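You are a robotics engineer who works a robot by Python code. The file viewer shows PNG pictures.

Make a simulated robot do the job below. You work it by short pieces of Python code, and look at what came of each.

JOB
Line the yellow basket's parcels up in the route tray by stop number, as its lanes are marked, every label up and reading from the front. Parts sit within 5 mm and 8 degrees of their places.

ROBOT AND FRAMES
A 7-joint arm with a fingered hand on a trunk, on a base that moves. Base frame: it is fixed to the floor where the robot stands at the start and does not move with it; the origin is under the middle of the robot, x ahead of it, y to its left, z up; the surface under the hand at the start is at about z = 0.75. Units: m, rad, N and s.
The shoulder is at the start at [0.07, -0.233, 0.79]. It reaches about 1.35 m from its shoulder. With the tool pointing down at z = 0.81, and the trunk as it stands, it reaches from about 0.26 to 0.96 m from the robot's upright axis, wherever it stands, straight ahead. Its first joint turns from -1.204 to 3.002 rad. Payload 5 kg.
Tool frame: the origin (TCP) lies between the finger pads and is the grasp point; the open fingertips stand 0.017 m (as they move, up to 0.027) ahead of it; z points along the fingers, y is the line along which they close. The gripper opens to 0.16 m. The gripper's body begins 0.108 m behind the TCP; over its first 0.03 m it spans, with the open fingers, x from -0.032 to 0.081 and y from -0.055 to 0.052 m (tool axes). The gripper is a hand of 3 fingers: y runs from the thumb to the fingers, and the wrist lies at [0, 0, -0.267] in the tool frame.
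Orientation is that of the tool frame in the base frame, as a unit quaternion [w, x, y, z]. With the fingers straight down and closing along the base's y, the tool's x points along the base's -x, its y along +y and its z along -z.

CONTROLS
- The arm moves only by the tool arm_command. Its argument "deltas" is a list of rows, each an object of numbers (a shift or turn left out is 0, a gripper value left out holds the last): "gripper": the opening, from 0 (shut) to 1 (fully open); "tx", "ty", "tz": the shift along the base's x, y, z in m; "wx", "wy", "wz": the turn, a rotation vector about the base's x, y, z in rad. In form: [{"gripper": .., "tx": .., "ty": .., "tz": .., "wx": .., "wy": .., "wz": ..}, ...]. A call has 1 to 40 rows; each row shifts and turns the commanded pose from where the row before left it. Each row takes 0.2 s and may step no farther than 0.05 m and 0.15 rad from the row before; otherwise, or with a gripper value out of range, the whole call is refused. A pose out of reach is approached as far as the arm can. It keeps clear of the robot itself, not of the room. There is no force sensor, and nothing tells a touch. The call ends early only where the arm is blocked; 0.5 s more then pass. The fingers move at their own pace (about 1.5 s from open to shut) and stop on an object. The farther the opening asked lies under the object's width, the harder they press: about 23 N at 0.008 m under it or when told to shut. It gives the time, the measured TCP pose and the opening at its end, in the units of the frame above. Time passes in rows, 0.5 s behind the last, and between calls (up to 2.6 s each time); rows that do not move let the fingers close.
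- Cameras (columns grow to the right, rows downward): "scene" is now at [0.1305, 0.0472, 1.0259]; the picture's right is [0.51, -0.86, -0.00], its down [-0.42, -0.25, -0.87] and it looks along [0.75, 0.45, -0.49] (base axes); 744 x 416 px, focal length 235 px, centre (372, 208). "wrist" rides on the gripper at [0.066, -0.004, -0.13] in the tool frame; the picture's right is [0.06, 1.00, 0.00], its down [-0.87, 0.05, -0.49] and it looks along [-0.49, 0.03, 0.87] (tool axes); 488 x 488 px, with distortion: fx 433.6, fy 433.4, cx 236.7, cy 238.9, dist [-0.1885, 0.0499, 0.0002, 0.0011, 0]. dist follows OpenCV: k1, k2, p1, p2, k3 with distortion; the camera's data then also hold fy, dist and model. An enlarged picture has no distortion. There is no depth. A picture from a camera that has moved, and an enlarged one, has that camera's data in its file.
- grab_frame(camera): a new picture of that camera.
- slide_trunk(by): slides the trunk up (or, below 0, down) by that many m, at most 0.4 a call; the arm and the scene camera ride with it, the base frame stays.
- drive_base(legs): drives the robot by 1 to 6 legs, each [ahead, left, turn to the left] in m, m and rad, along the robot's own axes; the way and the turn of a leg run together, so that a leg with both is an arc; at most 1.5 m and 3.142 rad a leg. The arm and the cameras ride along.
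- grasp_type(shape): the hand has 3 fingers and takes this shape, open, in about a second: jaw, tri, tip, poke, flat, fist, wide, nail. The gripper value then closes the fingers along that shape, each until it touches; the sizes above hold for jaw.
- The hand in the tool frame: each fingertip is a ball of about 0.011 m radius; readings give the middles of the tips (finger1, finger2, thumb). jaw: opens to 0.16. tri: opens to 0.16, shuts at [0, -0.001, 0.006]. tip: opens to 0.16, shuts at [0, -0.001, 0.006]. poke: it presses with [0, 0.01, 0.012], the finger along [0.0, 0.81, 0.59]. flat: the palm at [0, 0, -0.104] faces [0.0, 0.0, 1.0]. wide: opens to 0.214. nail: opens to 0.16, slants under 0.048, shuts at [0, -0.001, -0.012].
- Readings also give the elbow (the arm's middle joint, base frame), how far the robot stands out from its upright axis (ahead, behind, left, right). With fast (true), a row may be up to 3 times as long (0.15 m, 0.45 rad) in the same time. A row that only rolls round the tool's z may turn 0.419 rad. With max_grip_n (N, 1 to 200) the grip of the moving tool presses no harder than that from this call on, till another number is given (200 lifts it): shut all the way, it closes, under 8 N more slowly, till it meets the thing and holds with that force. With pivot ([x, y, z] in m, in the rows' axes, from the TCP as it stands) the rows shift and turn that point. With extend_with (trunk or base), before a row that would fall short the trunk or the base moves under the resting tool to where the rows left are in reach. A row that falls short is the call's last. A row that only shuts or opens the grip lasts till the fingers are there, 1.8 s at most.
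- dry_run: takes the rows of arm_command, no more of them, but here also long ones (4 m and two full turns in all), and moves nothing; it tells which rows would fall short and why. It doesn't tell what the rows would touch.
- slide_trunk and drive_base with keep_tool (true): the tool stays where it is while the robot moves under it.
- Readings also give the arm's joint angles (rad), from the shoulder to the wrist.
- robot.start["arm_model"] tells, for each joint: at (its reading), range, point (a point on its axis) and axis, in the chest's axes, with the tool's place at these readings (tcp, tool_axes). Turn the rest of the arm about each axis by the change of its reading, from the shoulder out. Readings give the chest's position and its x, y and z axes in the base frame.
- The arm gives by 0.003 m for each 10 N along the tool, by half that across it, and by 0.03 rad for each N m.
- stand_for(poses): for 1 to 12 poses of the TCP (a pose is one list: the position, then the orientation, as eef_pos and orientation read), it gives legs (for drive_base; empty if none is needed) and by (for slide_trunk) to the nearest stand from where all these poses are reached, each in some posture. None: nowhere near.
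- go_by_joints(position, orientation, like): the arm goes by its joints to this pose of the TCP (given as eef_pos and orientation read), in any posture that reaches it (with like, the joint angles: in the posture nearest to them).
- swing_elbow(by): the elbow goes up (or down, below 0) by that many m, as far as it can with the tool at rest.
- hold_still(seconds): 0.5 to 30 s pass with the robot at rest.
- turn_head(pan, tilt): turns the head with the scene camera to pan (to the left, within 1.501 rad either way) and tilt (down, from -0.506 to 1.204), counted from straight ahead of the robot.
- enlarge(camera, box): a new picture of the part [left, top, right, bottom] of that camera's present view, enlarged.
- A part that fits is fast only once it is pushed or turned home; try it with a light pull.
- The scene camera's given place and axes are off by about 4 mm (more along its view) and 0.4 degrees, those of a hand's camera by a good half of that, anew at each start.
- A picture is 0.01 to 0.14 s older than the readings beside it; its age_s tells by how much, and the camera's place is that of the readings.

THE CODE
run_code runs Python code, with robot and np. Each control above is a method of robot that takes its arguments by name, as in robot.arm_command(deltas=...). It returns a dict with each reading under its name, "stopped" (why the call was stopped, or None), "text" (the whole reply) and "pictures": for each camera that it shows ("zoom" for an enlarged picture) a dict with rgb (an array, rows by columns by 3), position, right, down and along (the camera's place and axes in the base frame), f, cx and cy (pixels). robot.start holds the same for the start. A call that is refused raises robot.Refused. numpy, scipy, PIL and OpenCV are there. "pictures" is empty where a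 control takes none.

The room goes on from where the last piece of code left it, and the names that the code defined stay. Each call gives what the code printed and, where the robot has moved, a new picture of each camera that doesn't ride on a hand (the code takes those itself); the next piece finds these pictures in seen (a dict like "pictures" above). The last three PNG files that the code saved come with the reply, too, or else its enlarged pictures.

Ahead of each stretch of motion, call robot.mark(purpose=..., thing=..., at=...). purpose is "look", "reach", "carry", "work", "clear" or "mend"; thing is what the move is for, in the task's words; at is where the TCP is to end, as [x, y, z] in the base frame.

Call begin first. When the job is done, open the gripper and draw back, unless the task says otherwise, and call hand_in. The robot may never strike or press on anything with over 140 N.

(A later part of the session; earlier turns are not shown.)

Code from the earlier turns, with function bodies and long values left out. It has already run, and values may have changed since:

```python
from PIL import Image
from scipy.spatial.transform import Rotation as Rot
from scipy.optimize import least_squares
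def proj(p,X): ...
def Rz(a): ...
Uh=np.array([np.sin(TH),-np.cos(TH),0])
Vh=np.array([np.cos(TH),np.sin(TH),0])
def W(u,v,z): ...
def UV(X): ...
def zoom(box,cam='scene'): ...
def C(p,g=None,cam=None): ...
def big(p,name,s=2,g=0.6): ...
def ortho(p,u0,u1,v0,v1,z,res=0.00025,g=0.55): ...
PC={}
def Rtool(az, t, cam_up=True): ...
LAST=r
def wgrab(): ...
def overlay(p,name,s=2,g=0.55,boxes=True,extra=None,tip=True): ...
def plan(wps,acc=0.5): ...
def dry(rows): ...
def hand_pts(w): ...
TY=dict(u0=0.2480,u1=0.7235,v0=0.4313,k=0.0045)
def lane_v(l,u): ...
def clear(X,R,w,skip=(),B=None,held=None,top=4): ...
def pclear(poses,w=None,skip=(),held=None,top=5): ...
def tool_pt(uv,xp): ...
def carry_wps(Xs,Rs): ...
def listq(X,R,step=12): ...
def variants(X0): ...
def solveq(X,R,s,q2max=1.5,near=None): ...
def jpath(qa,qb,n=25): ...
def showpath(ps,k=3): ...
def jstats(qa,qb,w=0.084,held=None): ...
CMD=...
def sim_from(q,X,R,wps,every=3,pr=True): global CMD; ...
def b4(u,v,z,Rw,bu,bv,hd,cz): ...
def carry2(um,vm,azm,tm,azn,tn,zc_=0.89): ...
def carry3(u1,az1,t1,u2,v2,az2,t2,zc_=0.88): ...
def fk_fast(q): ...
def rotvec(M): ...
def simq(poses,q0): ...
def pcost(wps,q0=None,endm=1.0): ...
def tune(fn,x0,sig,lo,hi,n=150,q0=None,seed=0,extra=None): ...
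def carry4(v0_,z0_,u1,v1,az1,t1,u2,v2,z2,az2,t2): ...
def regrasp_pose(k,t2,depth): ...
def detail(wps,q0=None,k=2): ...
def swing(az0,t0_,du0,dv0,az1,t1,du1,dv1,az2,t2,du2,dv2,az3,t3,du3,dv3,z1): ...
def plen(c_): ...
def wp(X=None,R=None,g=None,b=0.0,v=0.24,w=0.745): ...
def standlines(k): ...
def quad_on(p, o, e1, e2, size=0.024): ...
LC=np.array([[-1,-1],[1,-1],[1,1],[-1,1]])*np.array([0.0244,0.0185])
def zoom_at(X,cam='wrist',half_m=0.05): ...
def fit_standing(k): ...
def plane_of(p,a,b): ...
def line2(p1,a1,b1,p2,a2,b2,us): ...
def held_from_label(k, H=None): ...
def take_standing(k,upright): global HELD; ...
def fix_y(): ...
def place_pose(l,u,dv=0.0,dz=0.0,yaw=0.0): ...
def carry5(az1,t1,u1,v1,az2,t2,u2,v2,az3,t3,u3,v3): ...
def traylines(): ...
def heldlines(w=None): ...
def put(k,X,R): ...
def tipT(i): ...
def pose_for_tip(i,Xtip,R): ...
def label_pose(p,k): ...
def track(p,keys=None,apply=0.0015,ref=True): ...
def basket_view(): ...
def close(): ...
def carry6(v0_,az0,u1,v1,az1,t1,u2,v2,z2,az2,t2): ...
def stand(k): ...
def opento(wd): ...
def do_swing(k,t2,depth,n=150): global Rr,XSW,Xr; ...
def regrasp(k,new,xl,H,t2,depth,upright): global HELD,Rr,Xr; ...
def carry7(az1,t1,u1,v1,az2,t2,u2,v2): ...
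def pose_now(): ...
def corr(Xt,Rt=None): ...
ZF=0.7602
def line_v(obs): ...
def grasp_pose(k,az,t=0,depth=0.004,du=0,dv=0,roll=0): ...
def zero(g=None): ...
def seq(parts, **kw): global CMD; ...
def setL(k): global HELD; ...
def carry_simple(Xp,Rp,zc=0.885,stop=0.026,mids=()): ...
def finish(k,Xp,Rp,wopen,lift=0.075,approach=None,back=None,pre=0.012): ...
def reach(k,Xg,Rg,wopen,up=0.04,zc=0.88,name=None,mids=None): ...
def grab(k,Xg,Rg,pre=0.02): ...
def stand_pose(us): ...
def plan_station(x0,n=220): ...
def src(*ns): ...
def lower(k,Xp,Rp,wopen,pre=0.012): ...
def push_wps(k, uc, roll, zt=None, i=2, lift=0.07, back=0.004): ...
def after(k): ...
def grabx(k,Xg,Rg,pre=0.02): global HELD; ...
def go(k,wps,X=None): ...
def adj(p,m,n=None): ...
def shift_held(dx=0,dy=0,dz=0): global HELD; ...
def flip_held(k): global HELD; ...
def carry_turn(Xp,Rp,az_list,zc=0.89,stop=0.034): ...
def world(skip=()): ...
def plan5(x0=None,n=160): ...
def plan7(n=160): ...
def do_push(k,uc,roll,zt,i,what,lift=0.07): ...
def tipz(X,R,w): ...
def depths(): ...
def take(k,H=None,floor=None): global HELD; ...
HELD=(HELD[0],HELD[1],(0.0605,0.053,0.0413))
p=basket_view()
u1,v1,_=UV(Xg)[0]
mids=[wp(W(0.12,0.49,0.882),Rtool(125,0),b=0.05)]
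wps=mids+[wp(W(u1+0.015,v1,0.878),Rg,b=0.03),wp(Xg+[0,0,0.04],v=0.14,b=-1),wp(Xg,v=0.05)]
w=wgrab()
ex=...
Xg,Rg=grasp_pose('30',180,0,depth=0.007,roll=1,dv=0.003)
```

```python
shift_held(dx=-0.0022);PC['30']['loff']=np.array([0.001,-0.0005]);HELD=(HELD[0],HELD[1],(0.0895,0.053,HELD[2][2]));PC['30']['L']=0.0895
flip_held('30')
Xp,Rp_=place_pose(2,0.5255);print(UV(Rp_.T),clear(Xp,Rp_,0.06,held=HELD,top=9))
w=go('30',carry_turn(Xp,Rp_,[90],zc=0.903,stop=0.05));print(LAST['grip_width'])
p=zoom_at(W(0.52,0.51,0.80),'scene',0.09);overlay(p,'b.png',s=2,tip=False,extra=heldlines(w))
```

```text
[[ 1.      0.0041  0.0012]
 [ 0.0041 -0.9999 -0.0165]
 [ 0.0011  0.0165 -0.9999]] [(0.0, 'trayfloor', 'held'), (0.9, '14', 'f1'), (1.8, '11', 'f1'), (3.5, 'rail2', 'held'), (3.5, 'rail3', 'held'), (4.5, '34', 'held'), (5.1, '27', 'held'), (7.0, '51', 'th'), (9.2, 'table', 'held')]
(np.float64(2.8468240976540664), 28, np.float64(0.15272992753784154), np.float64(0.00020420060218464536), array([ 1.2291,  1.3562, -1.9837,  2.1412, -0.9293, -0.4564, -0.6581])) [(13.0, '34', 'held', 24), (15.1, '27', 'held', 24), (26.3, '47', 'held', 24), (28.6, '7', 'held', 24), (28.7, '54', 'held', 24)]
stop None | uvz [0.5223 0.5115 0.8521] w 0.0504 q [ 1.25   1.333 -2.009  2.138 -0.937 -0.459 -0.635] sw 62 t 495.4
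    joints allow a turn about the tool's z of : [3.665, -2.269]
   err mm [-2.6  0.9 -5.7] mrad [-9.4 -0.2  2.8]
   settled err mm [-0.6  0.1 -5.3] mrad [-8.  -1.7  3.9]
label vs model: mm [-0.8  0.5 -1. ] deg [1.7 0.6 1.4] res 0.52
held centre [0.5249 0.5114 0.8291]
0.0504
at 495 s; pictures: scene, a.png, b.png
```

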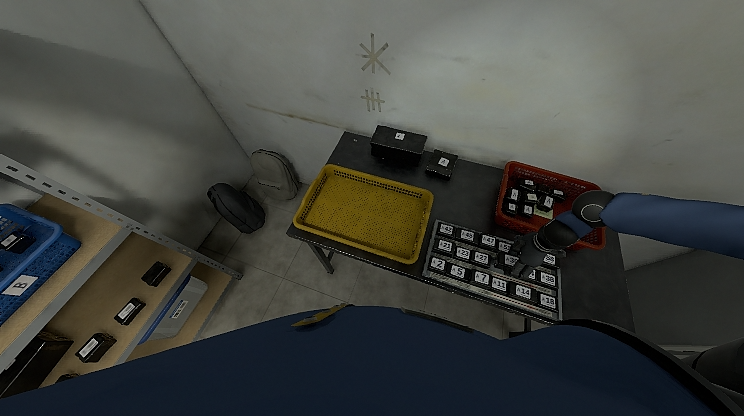

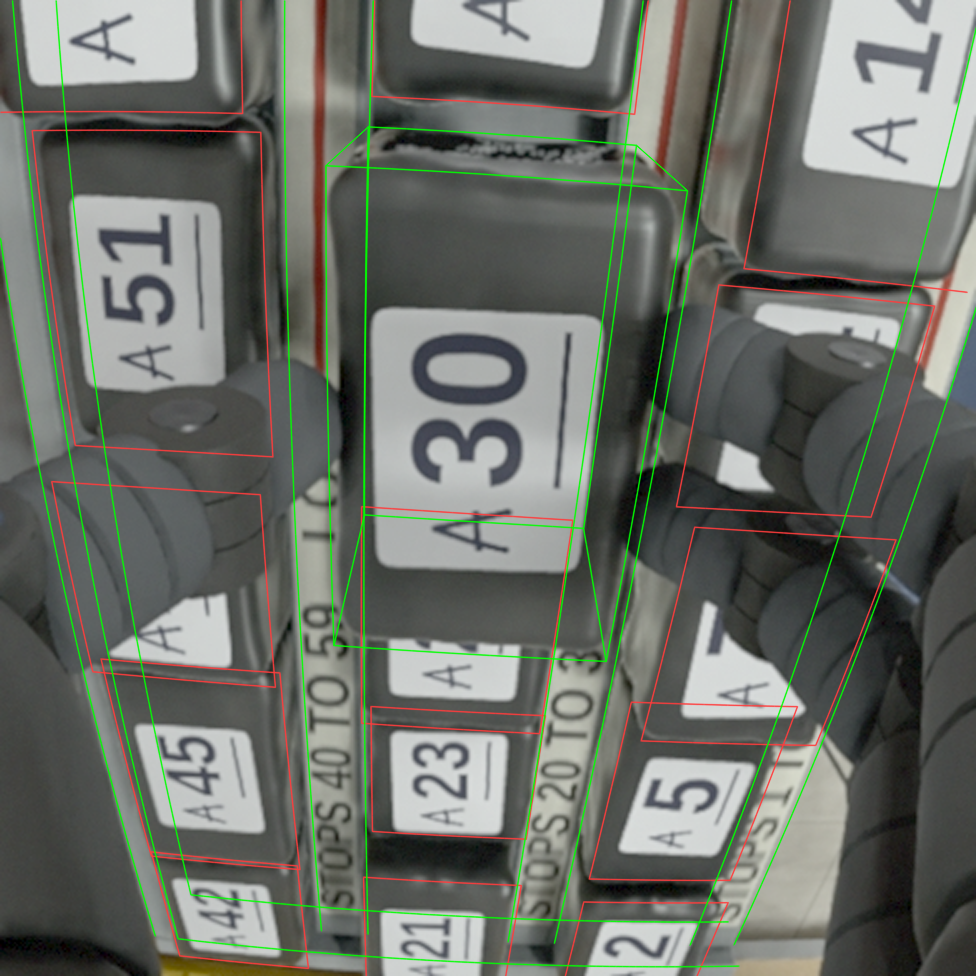

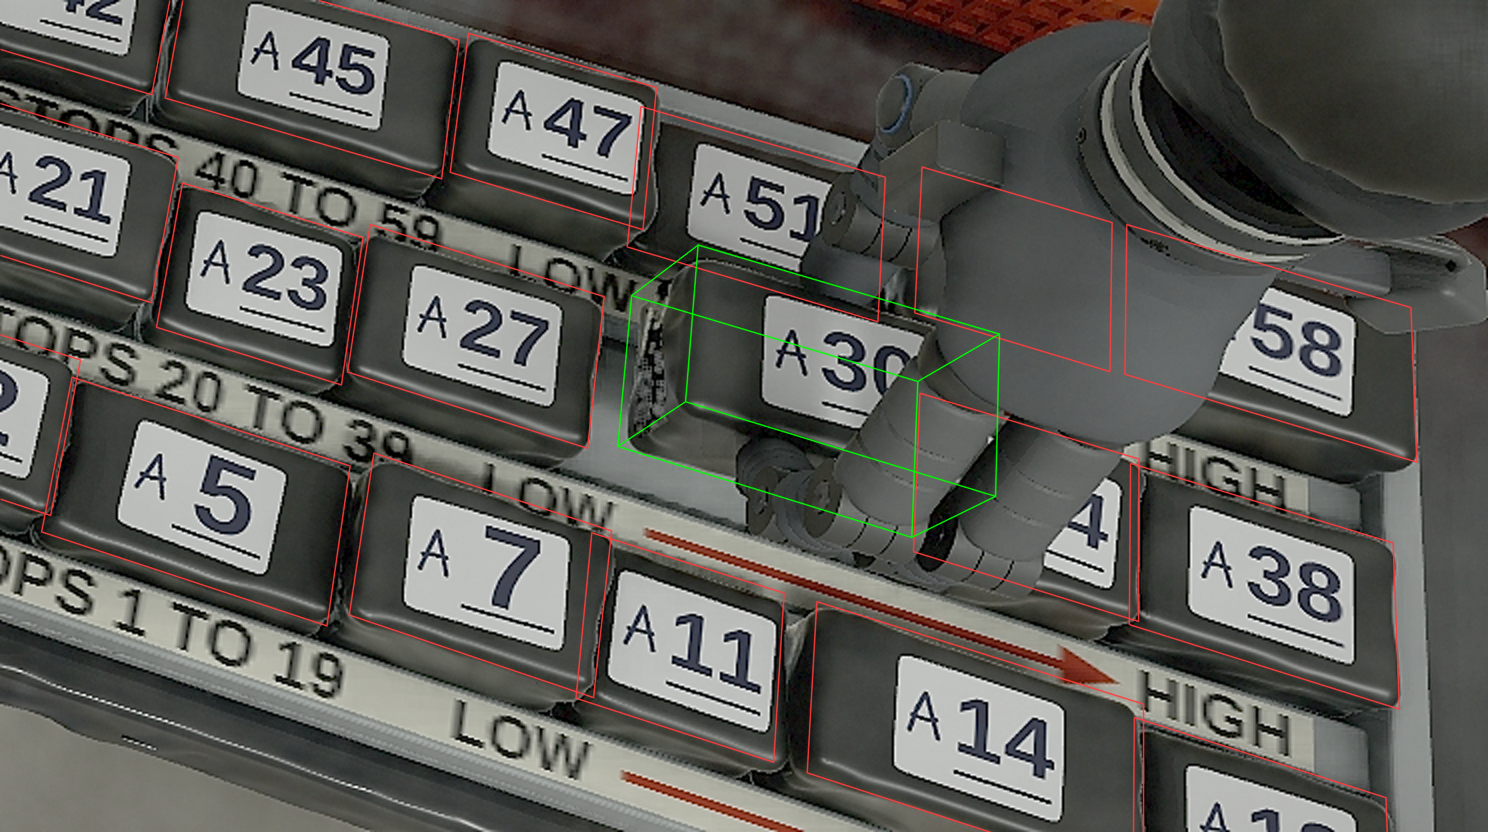

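```python
Xp,Rp_=place_pose(2,0.5254,dv=0.0006)
Xp2,Rp2=corr(Xp,Rp_)
r=seq([[wp(Xp2+[0,0,0.014],Rp2,v=0.07,b=0.002),wp(Xp2,v=0.035)]]);w,X,R=pose_now();put('30',X,R);held_from_label('30')
Xe=W(0.80,0.46,0.99)
wps=[wp(CMD[0]+[0,0,0.02],v=0.08),wp(CMD[0]+[0,0,0.05],v=0.15),wp(CMD[0]+[0,0,0.12],g=1.0,b=0.05),wp(Xe,Rtool(0,0))]
b=pcost(wps);print(b[:5],pclear(plan(wps)[1][3:]))
assert b[3]<0.002 and abs(UV(X+R@HELD[0])[0][2]-(ZF+HELD[2][2]/2))<0.0025
robot.mark(purpose='clear',thing='parcel 30 and the route tray',at=Xe.tolist())
r=seq([0.0595,wps])
p=zoom_at(W(0.485,0.51,0.79),'scene',0.16);big(p,'a.png',s=2)
```

```text
corr mm [ 1.  -0.3  5.4]
stop None | uvz [0.5239 0.5112 0.8086] w 0.0504 q [ 1.176  1.295 -2.021  2.072 -0.836 -0.48  -0.689] sw 58 t 496.7
    joints allow a turn about the tool's z of : [3.665, -2.269]
   err mm [-1.9  0.3 -4.6] mrad [-8.6  2.5  6.5]
[[0.0148, 0.0352, 0.0057], [-0.0146, 0.035, 0.0062], [-0.0001, -0.0368, 0.0041]]
30 put at [0.5258 0.511  0.7842] yaw 0.4
label vs model: mm [-0.8  0.6 -1.1] deg [0.7 1.  1.5] res 0.23
(np.float64(1.2128207644780558), 12, np.float64(0.10237442443675915), np.float64(0.0002494169089297619), array([ 1.3865,  1.9115, -1.8547,  2.0762, -1.1357, -0.1667, -1.1841])) [(77.4, 'red', 'th', 0), (79.4, '14', 'f1', 0), (80.2, '7', 'f2', 0), (87.3, '11', 'f2', 0), (91.2, '47', 'th', 0)]
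stop None | uvz [0.8001 0.4595 0.9865] w 0.1592 q [ 1.395  1.908 -1.861  2.072 -1.138 -0.162 -1.194] sw 69 t 500.4
    joints allow a turn about the tool's z of : [4.189, -1.745]
   err mm [ 0.1 -0.5 -3.5] mrad [-4.2  4.7  8.8]
[[0.0146, 0.0909, 0.0062], [-0.0143, 0.0896, 0.0069], [-0.0003, -0.0917, 0.0046]]
at 500 s; pictures: scene, a.png
```

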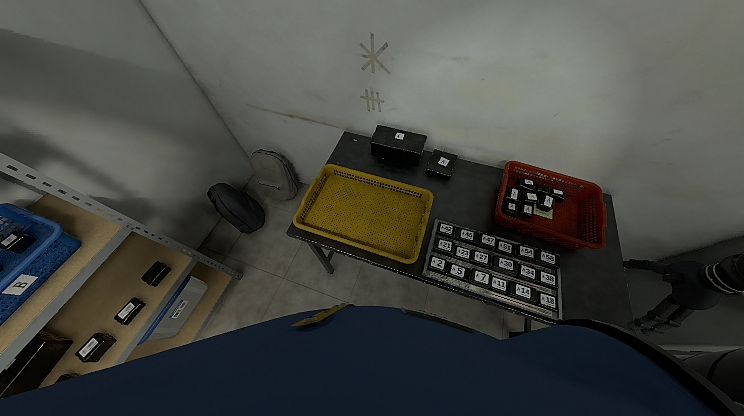

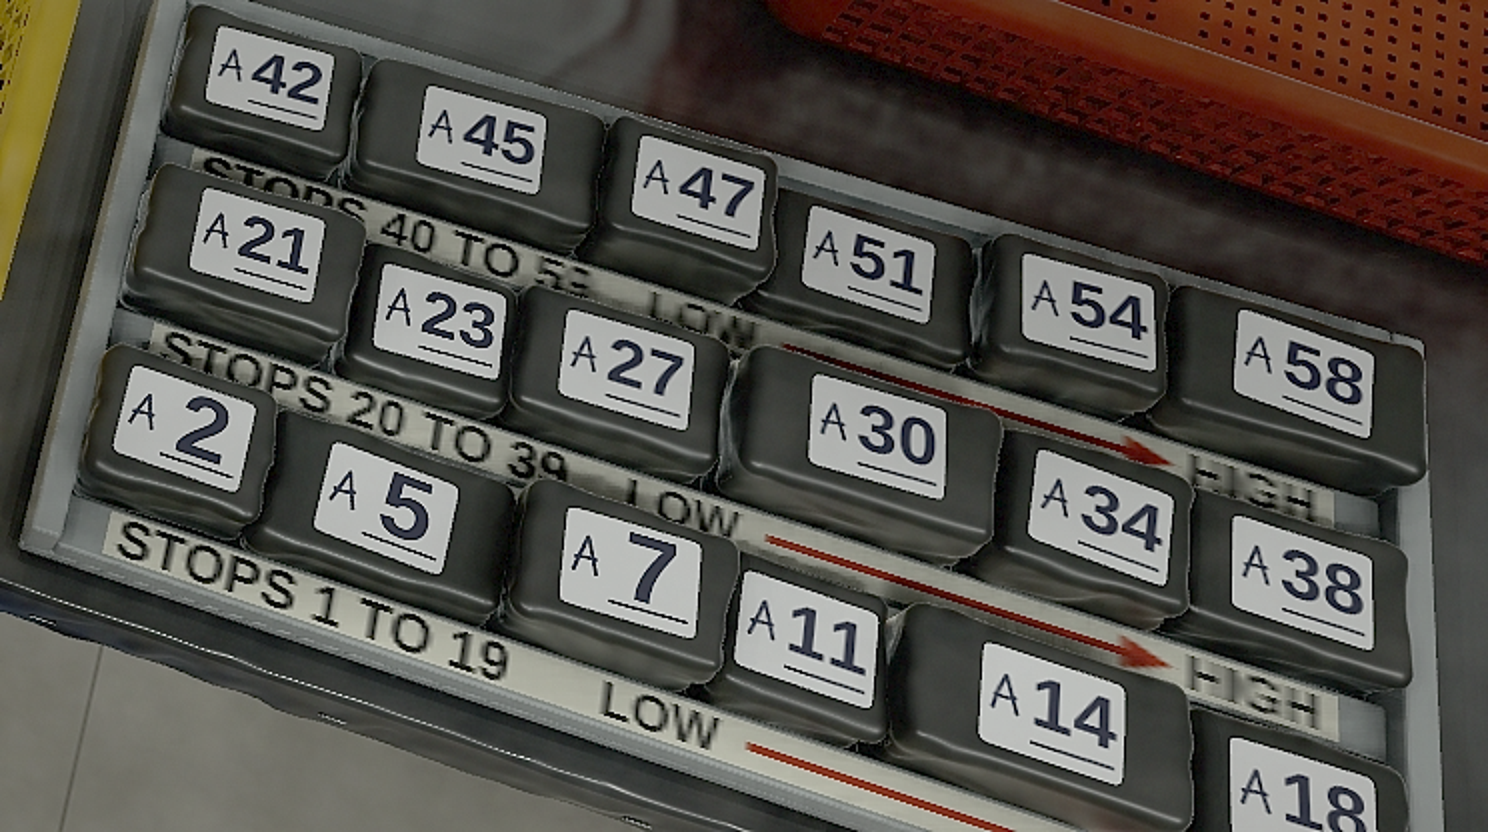

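```python
order=[['2','5','7','11','14','18'],['21','23','27','30','34','38'],['42','45','47','51','54','58']]
pw=C(wgrab(),cam='w');big(pw,'b.png',s=2)
for l,row in enumerate(order,1):
    for k in row:
        c=PC[k];o=W(c['u'],c['v'],c['z']);ps=zoom_at(o,'scene',0.05);r=label_pose(ps,k)
        if r is None:print(k,'not found');continue
        x=r[0];yaw=x[2]-c['lskew'];ce=x[:2]-Rz(yaw)[:2,:2]@c['loff']
        s='%3s u %.4f  dv %+.1f mm  parcel yaw %+.1f  label yaw %+.1f  res %.1f'%(k,ce[0],1000*(ce[1]-lane_v(l,ce[0])),np.degrees(yaw-TY['k']),np.degrees(x[2]-TY['k']),r[1])
        try:
            cc=proj(pw,o)[0]
            if 20<cc[0]<468 and 20<cc[1]<468:
                pz=zoom_at(o,'wrist',0.05);qs=quad_on(ps,o,Uh,Vh);qw=quad_on(pz,o,Uh,Vh)
                def f(y):
                    Rm=Rot.from_rotvec(y[3:]).as_matrix();P=o+y[:3]+(np.outer(LC[:,0],Uh)+np.outer(LC[:,1],Vh))@Rm.T
                    return np.r_[(proj(ps,P)-qs).ravel(),(proj(pz,P)-qw).ravel()]
                t=least_squares(f,np.zeros(6));s+='  dz %+.1f tilt %.1f res %.1f'%(t.x[2]*1000,np.degrees(np.hypot(*t.x[3:5])),np.abs(t.fun).max())
        except Exception as e:s+=' (wrist n/a)'
        print(s)
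p=C(zoom([410,205,580,330]));Image.fromarray(ortho(p,0.22,0.76,0.365,0.66,0.797,res=0.0004)).save('a.png')
p=C(zoom([270,100,650,330]));big(p,'c.png',s=2)
```

```text
2 u 0.2829  dv +1.0 mm  parcel yaw +0.2  label yaw -1.1  res 0.6
  5 u 0.3624  dv -1.3 mm  parcel yaw -0.1  label yaw -2.9  res 0.4  dz +1.4 tilt 0.4 res 1.6
  7 u 0.4451  dv -1.9 mm  parcel yaw -0.6  label yaw +1.8  res 0.4  dz -0.4 tilt 0.8 res 1.6
 11 u 0.5112  dv +0.3 mm  parcel yaw +0.4  label yaw -0.9  res 0.6  dz -0.3 tilt 0.4 res 1.6
 14 u 0.5948  dv -2.6 mm  parcel yaw +0.5  label yaw -0.3  res 0.5  dz -0.3 tilt 0.5 res 1.7
 18 u 0.6855  dv -0.9 mm  parcel yaw -0.2  label yaw +0.6  res 0.8  dz +0.2 tilt 0.8 res 1.9
 21 u 0.2915  dv +0.5 mm  parcel yaw +0.1  label yaw +1.3  res 0.4
 23 u 0.3680  dv -0.8 mm  parcel yaw -0.1  label yaw +2.1  res 0.3  dz +0.7 tilt 0.2 res 1.6
 27 u 0.4379  dv -0.1 mm  parcel yaw -0.1  label yaw +1.0  res 0.4  dz -0.6 tilt 0.4 res 2.2
 30 u 0.5262  dv -1.5 mm  parcel yaw +0.4  label yaw +1.7  res 1.0  dz -0.6 tilt 0.5 res 1.9
 34 u 0.6091  dv -0.6 mm  parcel yaw +0.2  label yaw -3.7  res 0.4  dz +1.5 tilt 0.5 res 1.5
 38 u 0.6832  dv +0.1 mm  parcel yaw -0.2  label yaw -1.0  res 0.6  dz -0.2 tilt 1.0 res 1.6
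 42 u 0.2863  dv -0.5 mm  parcel yaw +0.2  label yaw +1.9  res 0.3
 45 u 0.3724  dv -1.5 mm  parcel yaw +0.7  label yaw +1.8  res 0.4  dz -0.5 tilt 0.0 res 1.6
 47 u 0.4527  dv -0.7 mm  parcel yaw +0.9  label yaw -0.2  res 0.4  dz +1.0 tilt 0.8 res 1.4
 51 u 0.5251  dv -1.0 mm  parcel yaw +0.2  label yaw -1.6  res 0.6  dz -0.5 tilt 0.9 res 1.4
 54 u 0.6011  dv -0.6 mm  parcel yaw -0.0  label yaw +2.1  res 0.3  dz +0.9 tilt 0.6 res 1.7
 58 u 0.6773  dv -1.0 mm  parcel yaw -0.2  label yaw -3.8  res 0.5  dz -0.2 tilt 0.9 res 1.7
at 500 s; pictures: b.png, a.png, c.png
```

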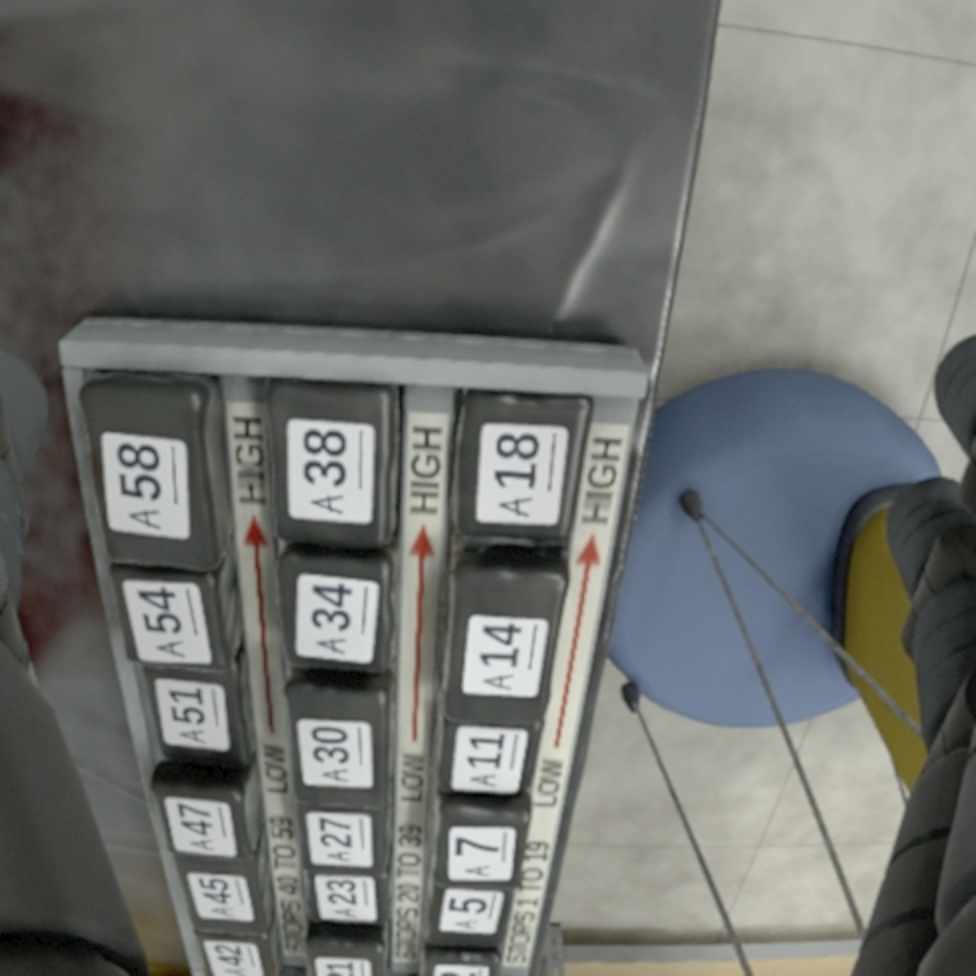

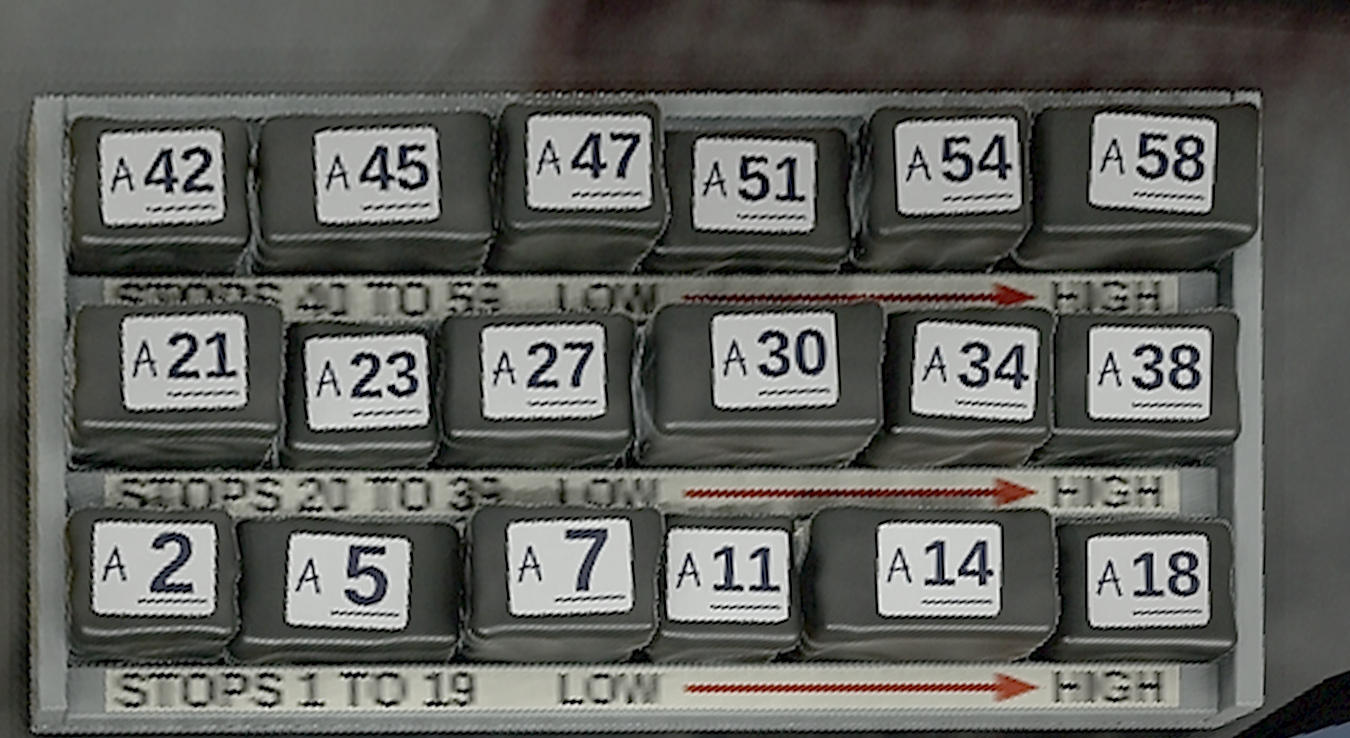

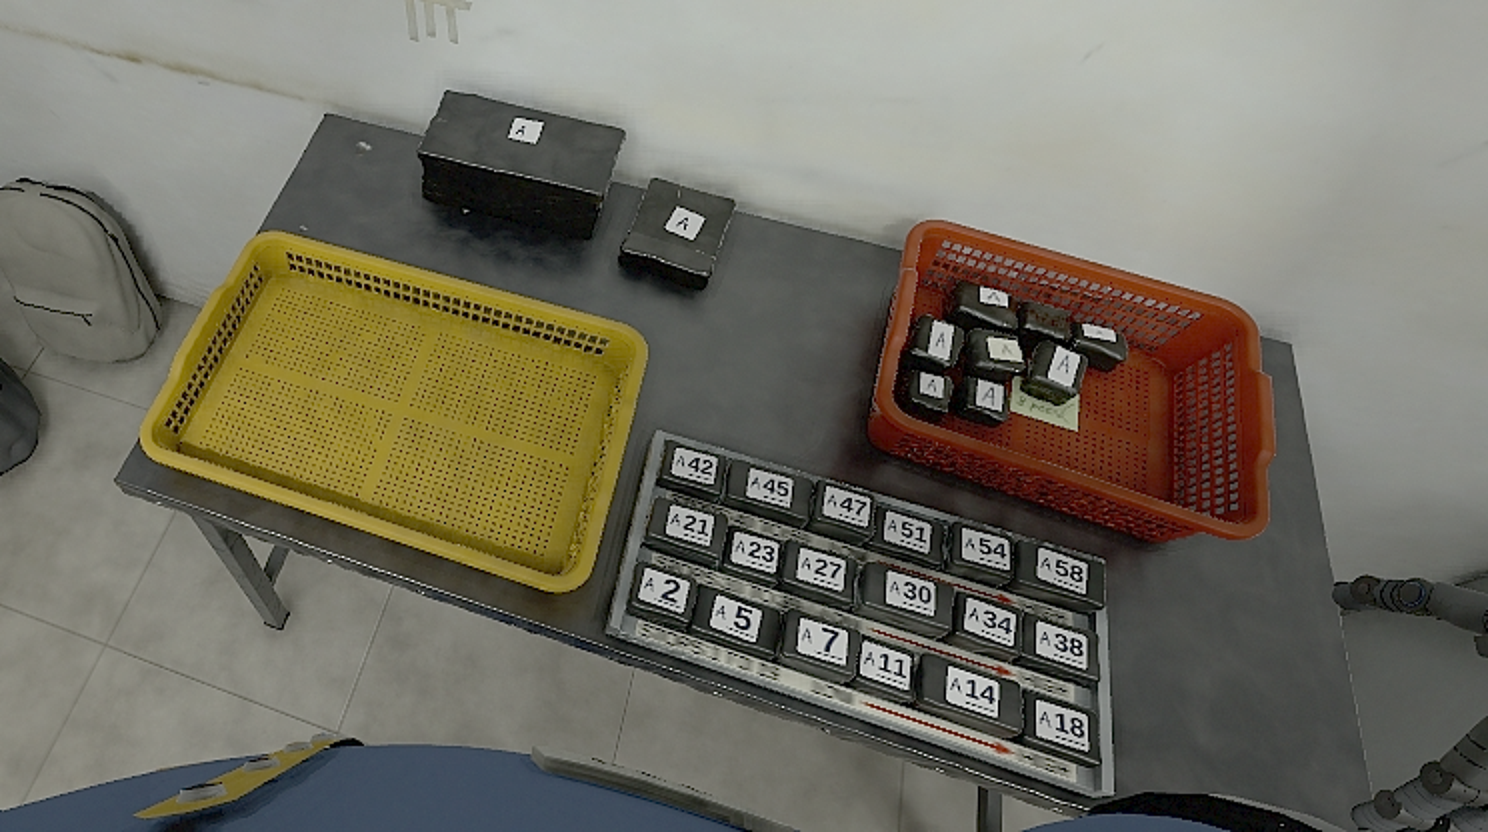

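Request:
hand_in()

```text
Handed in.
```

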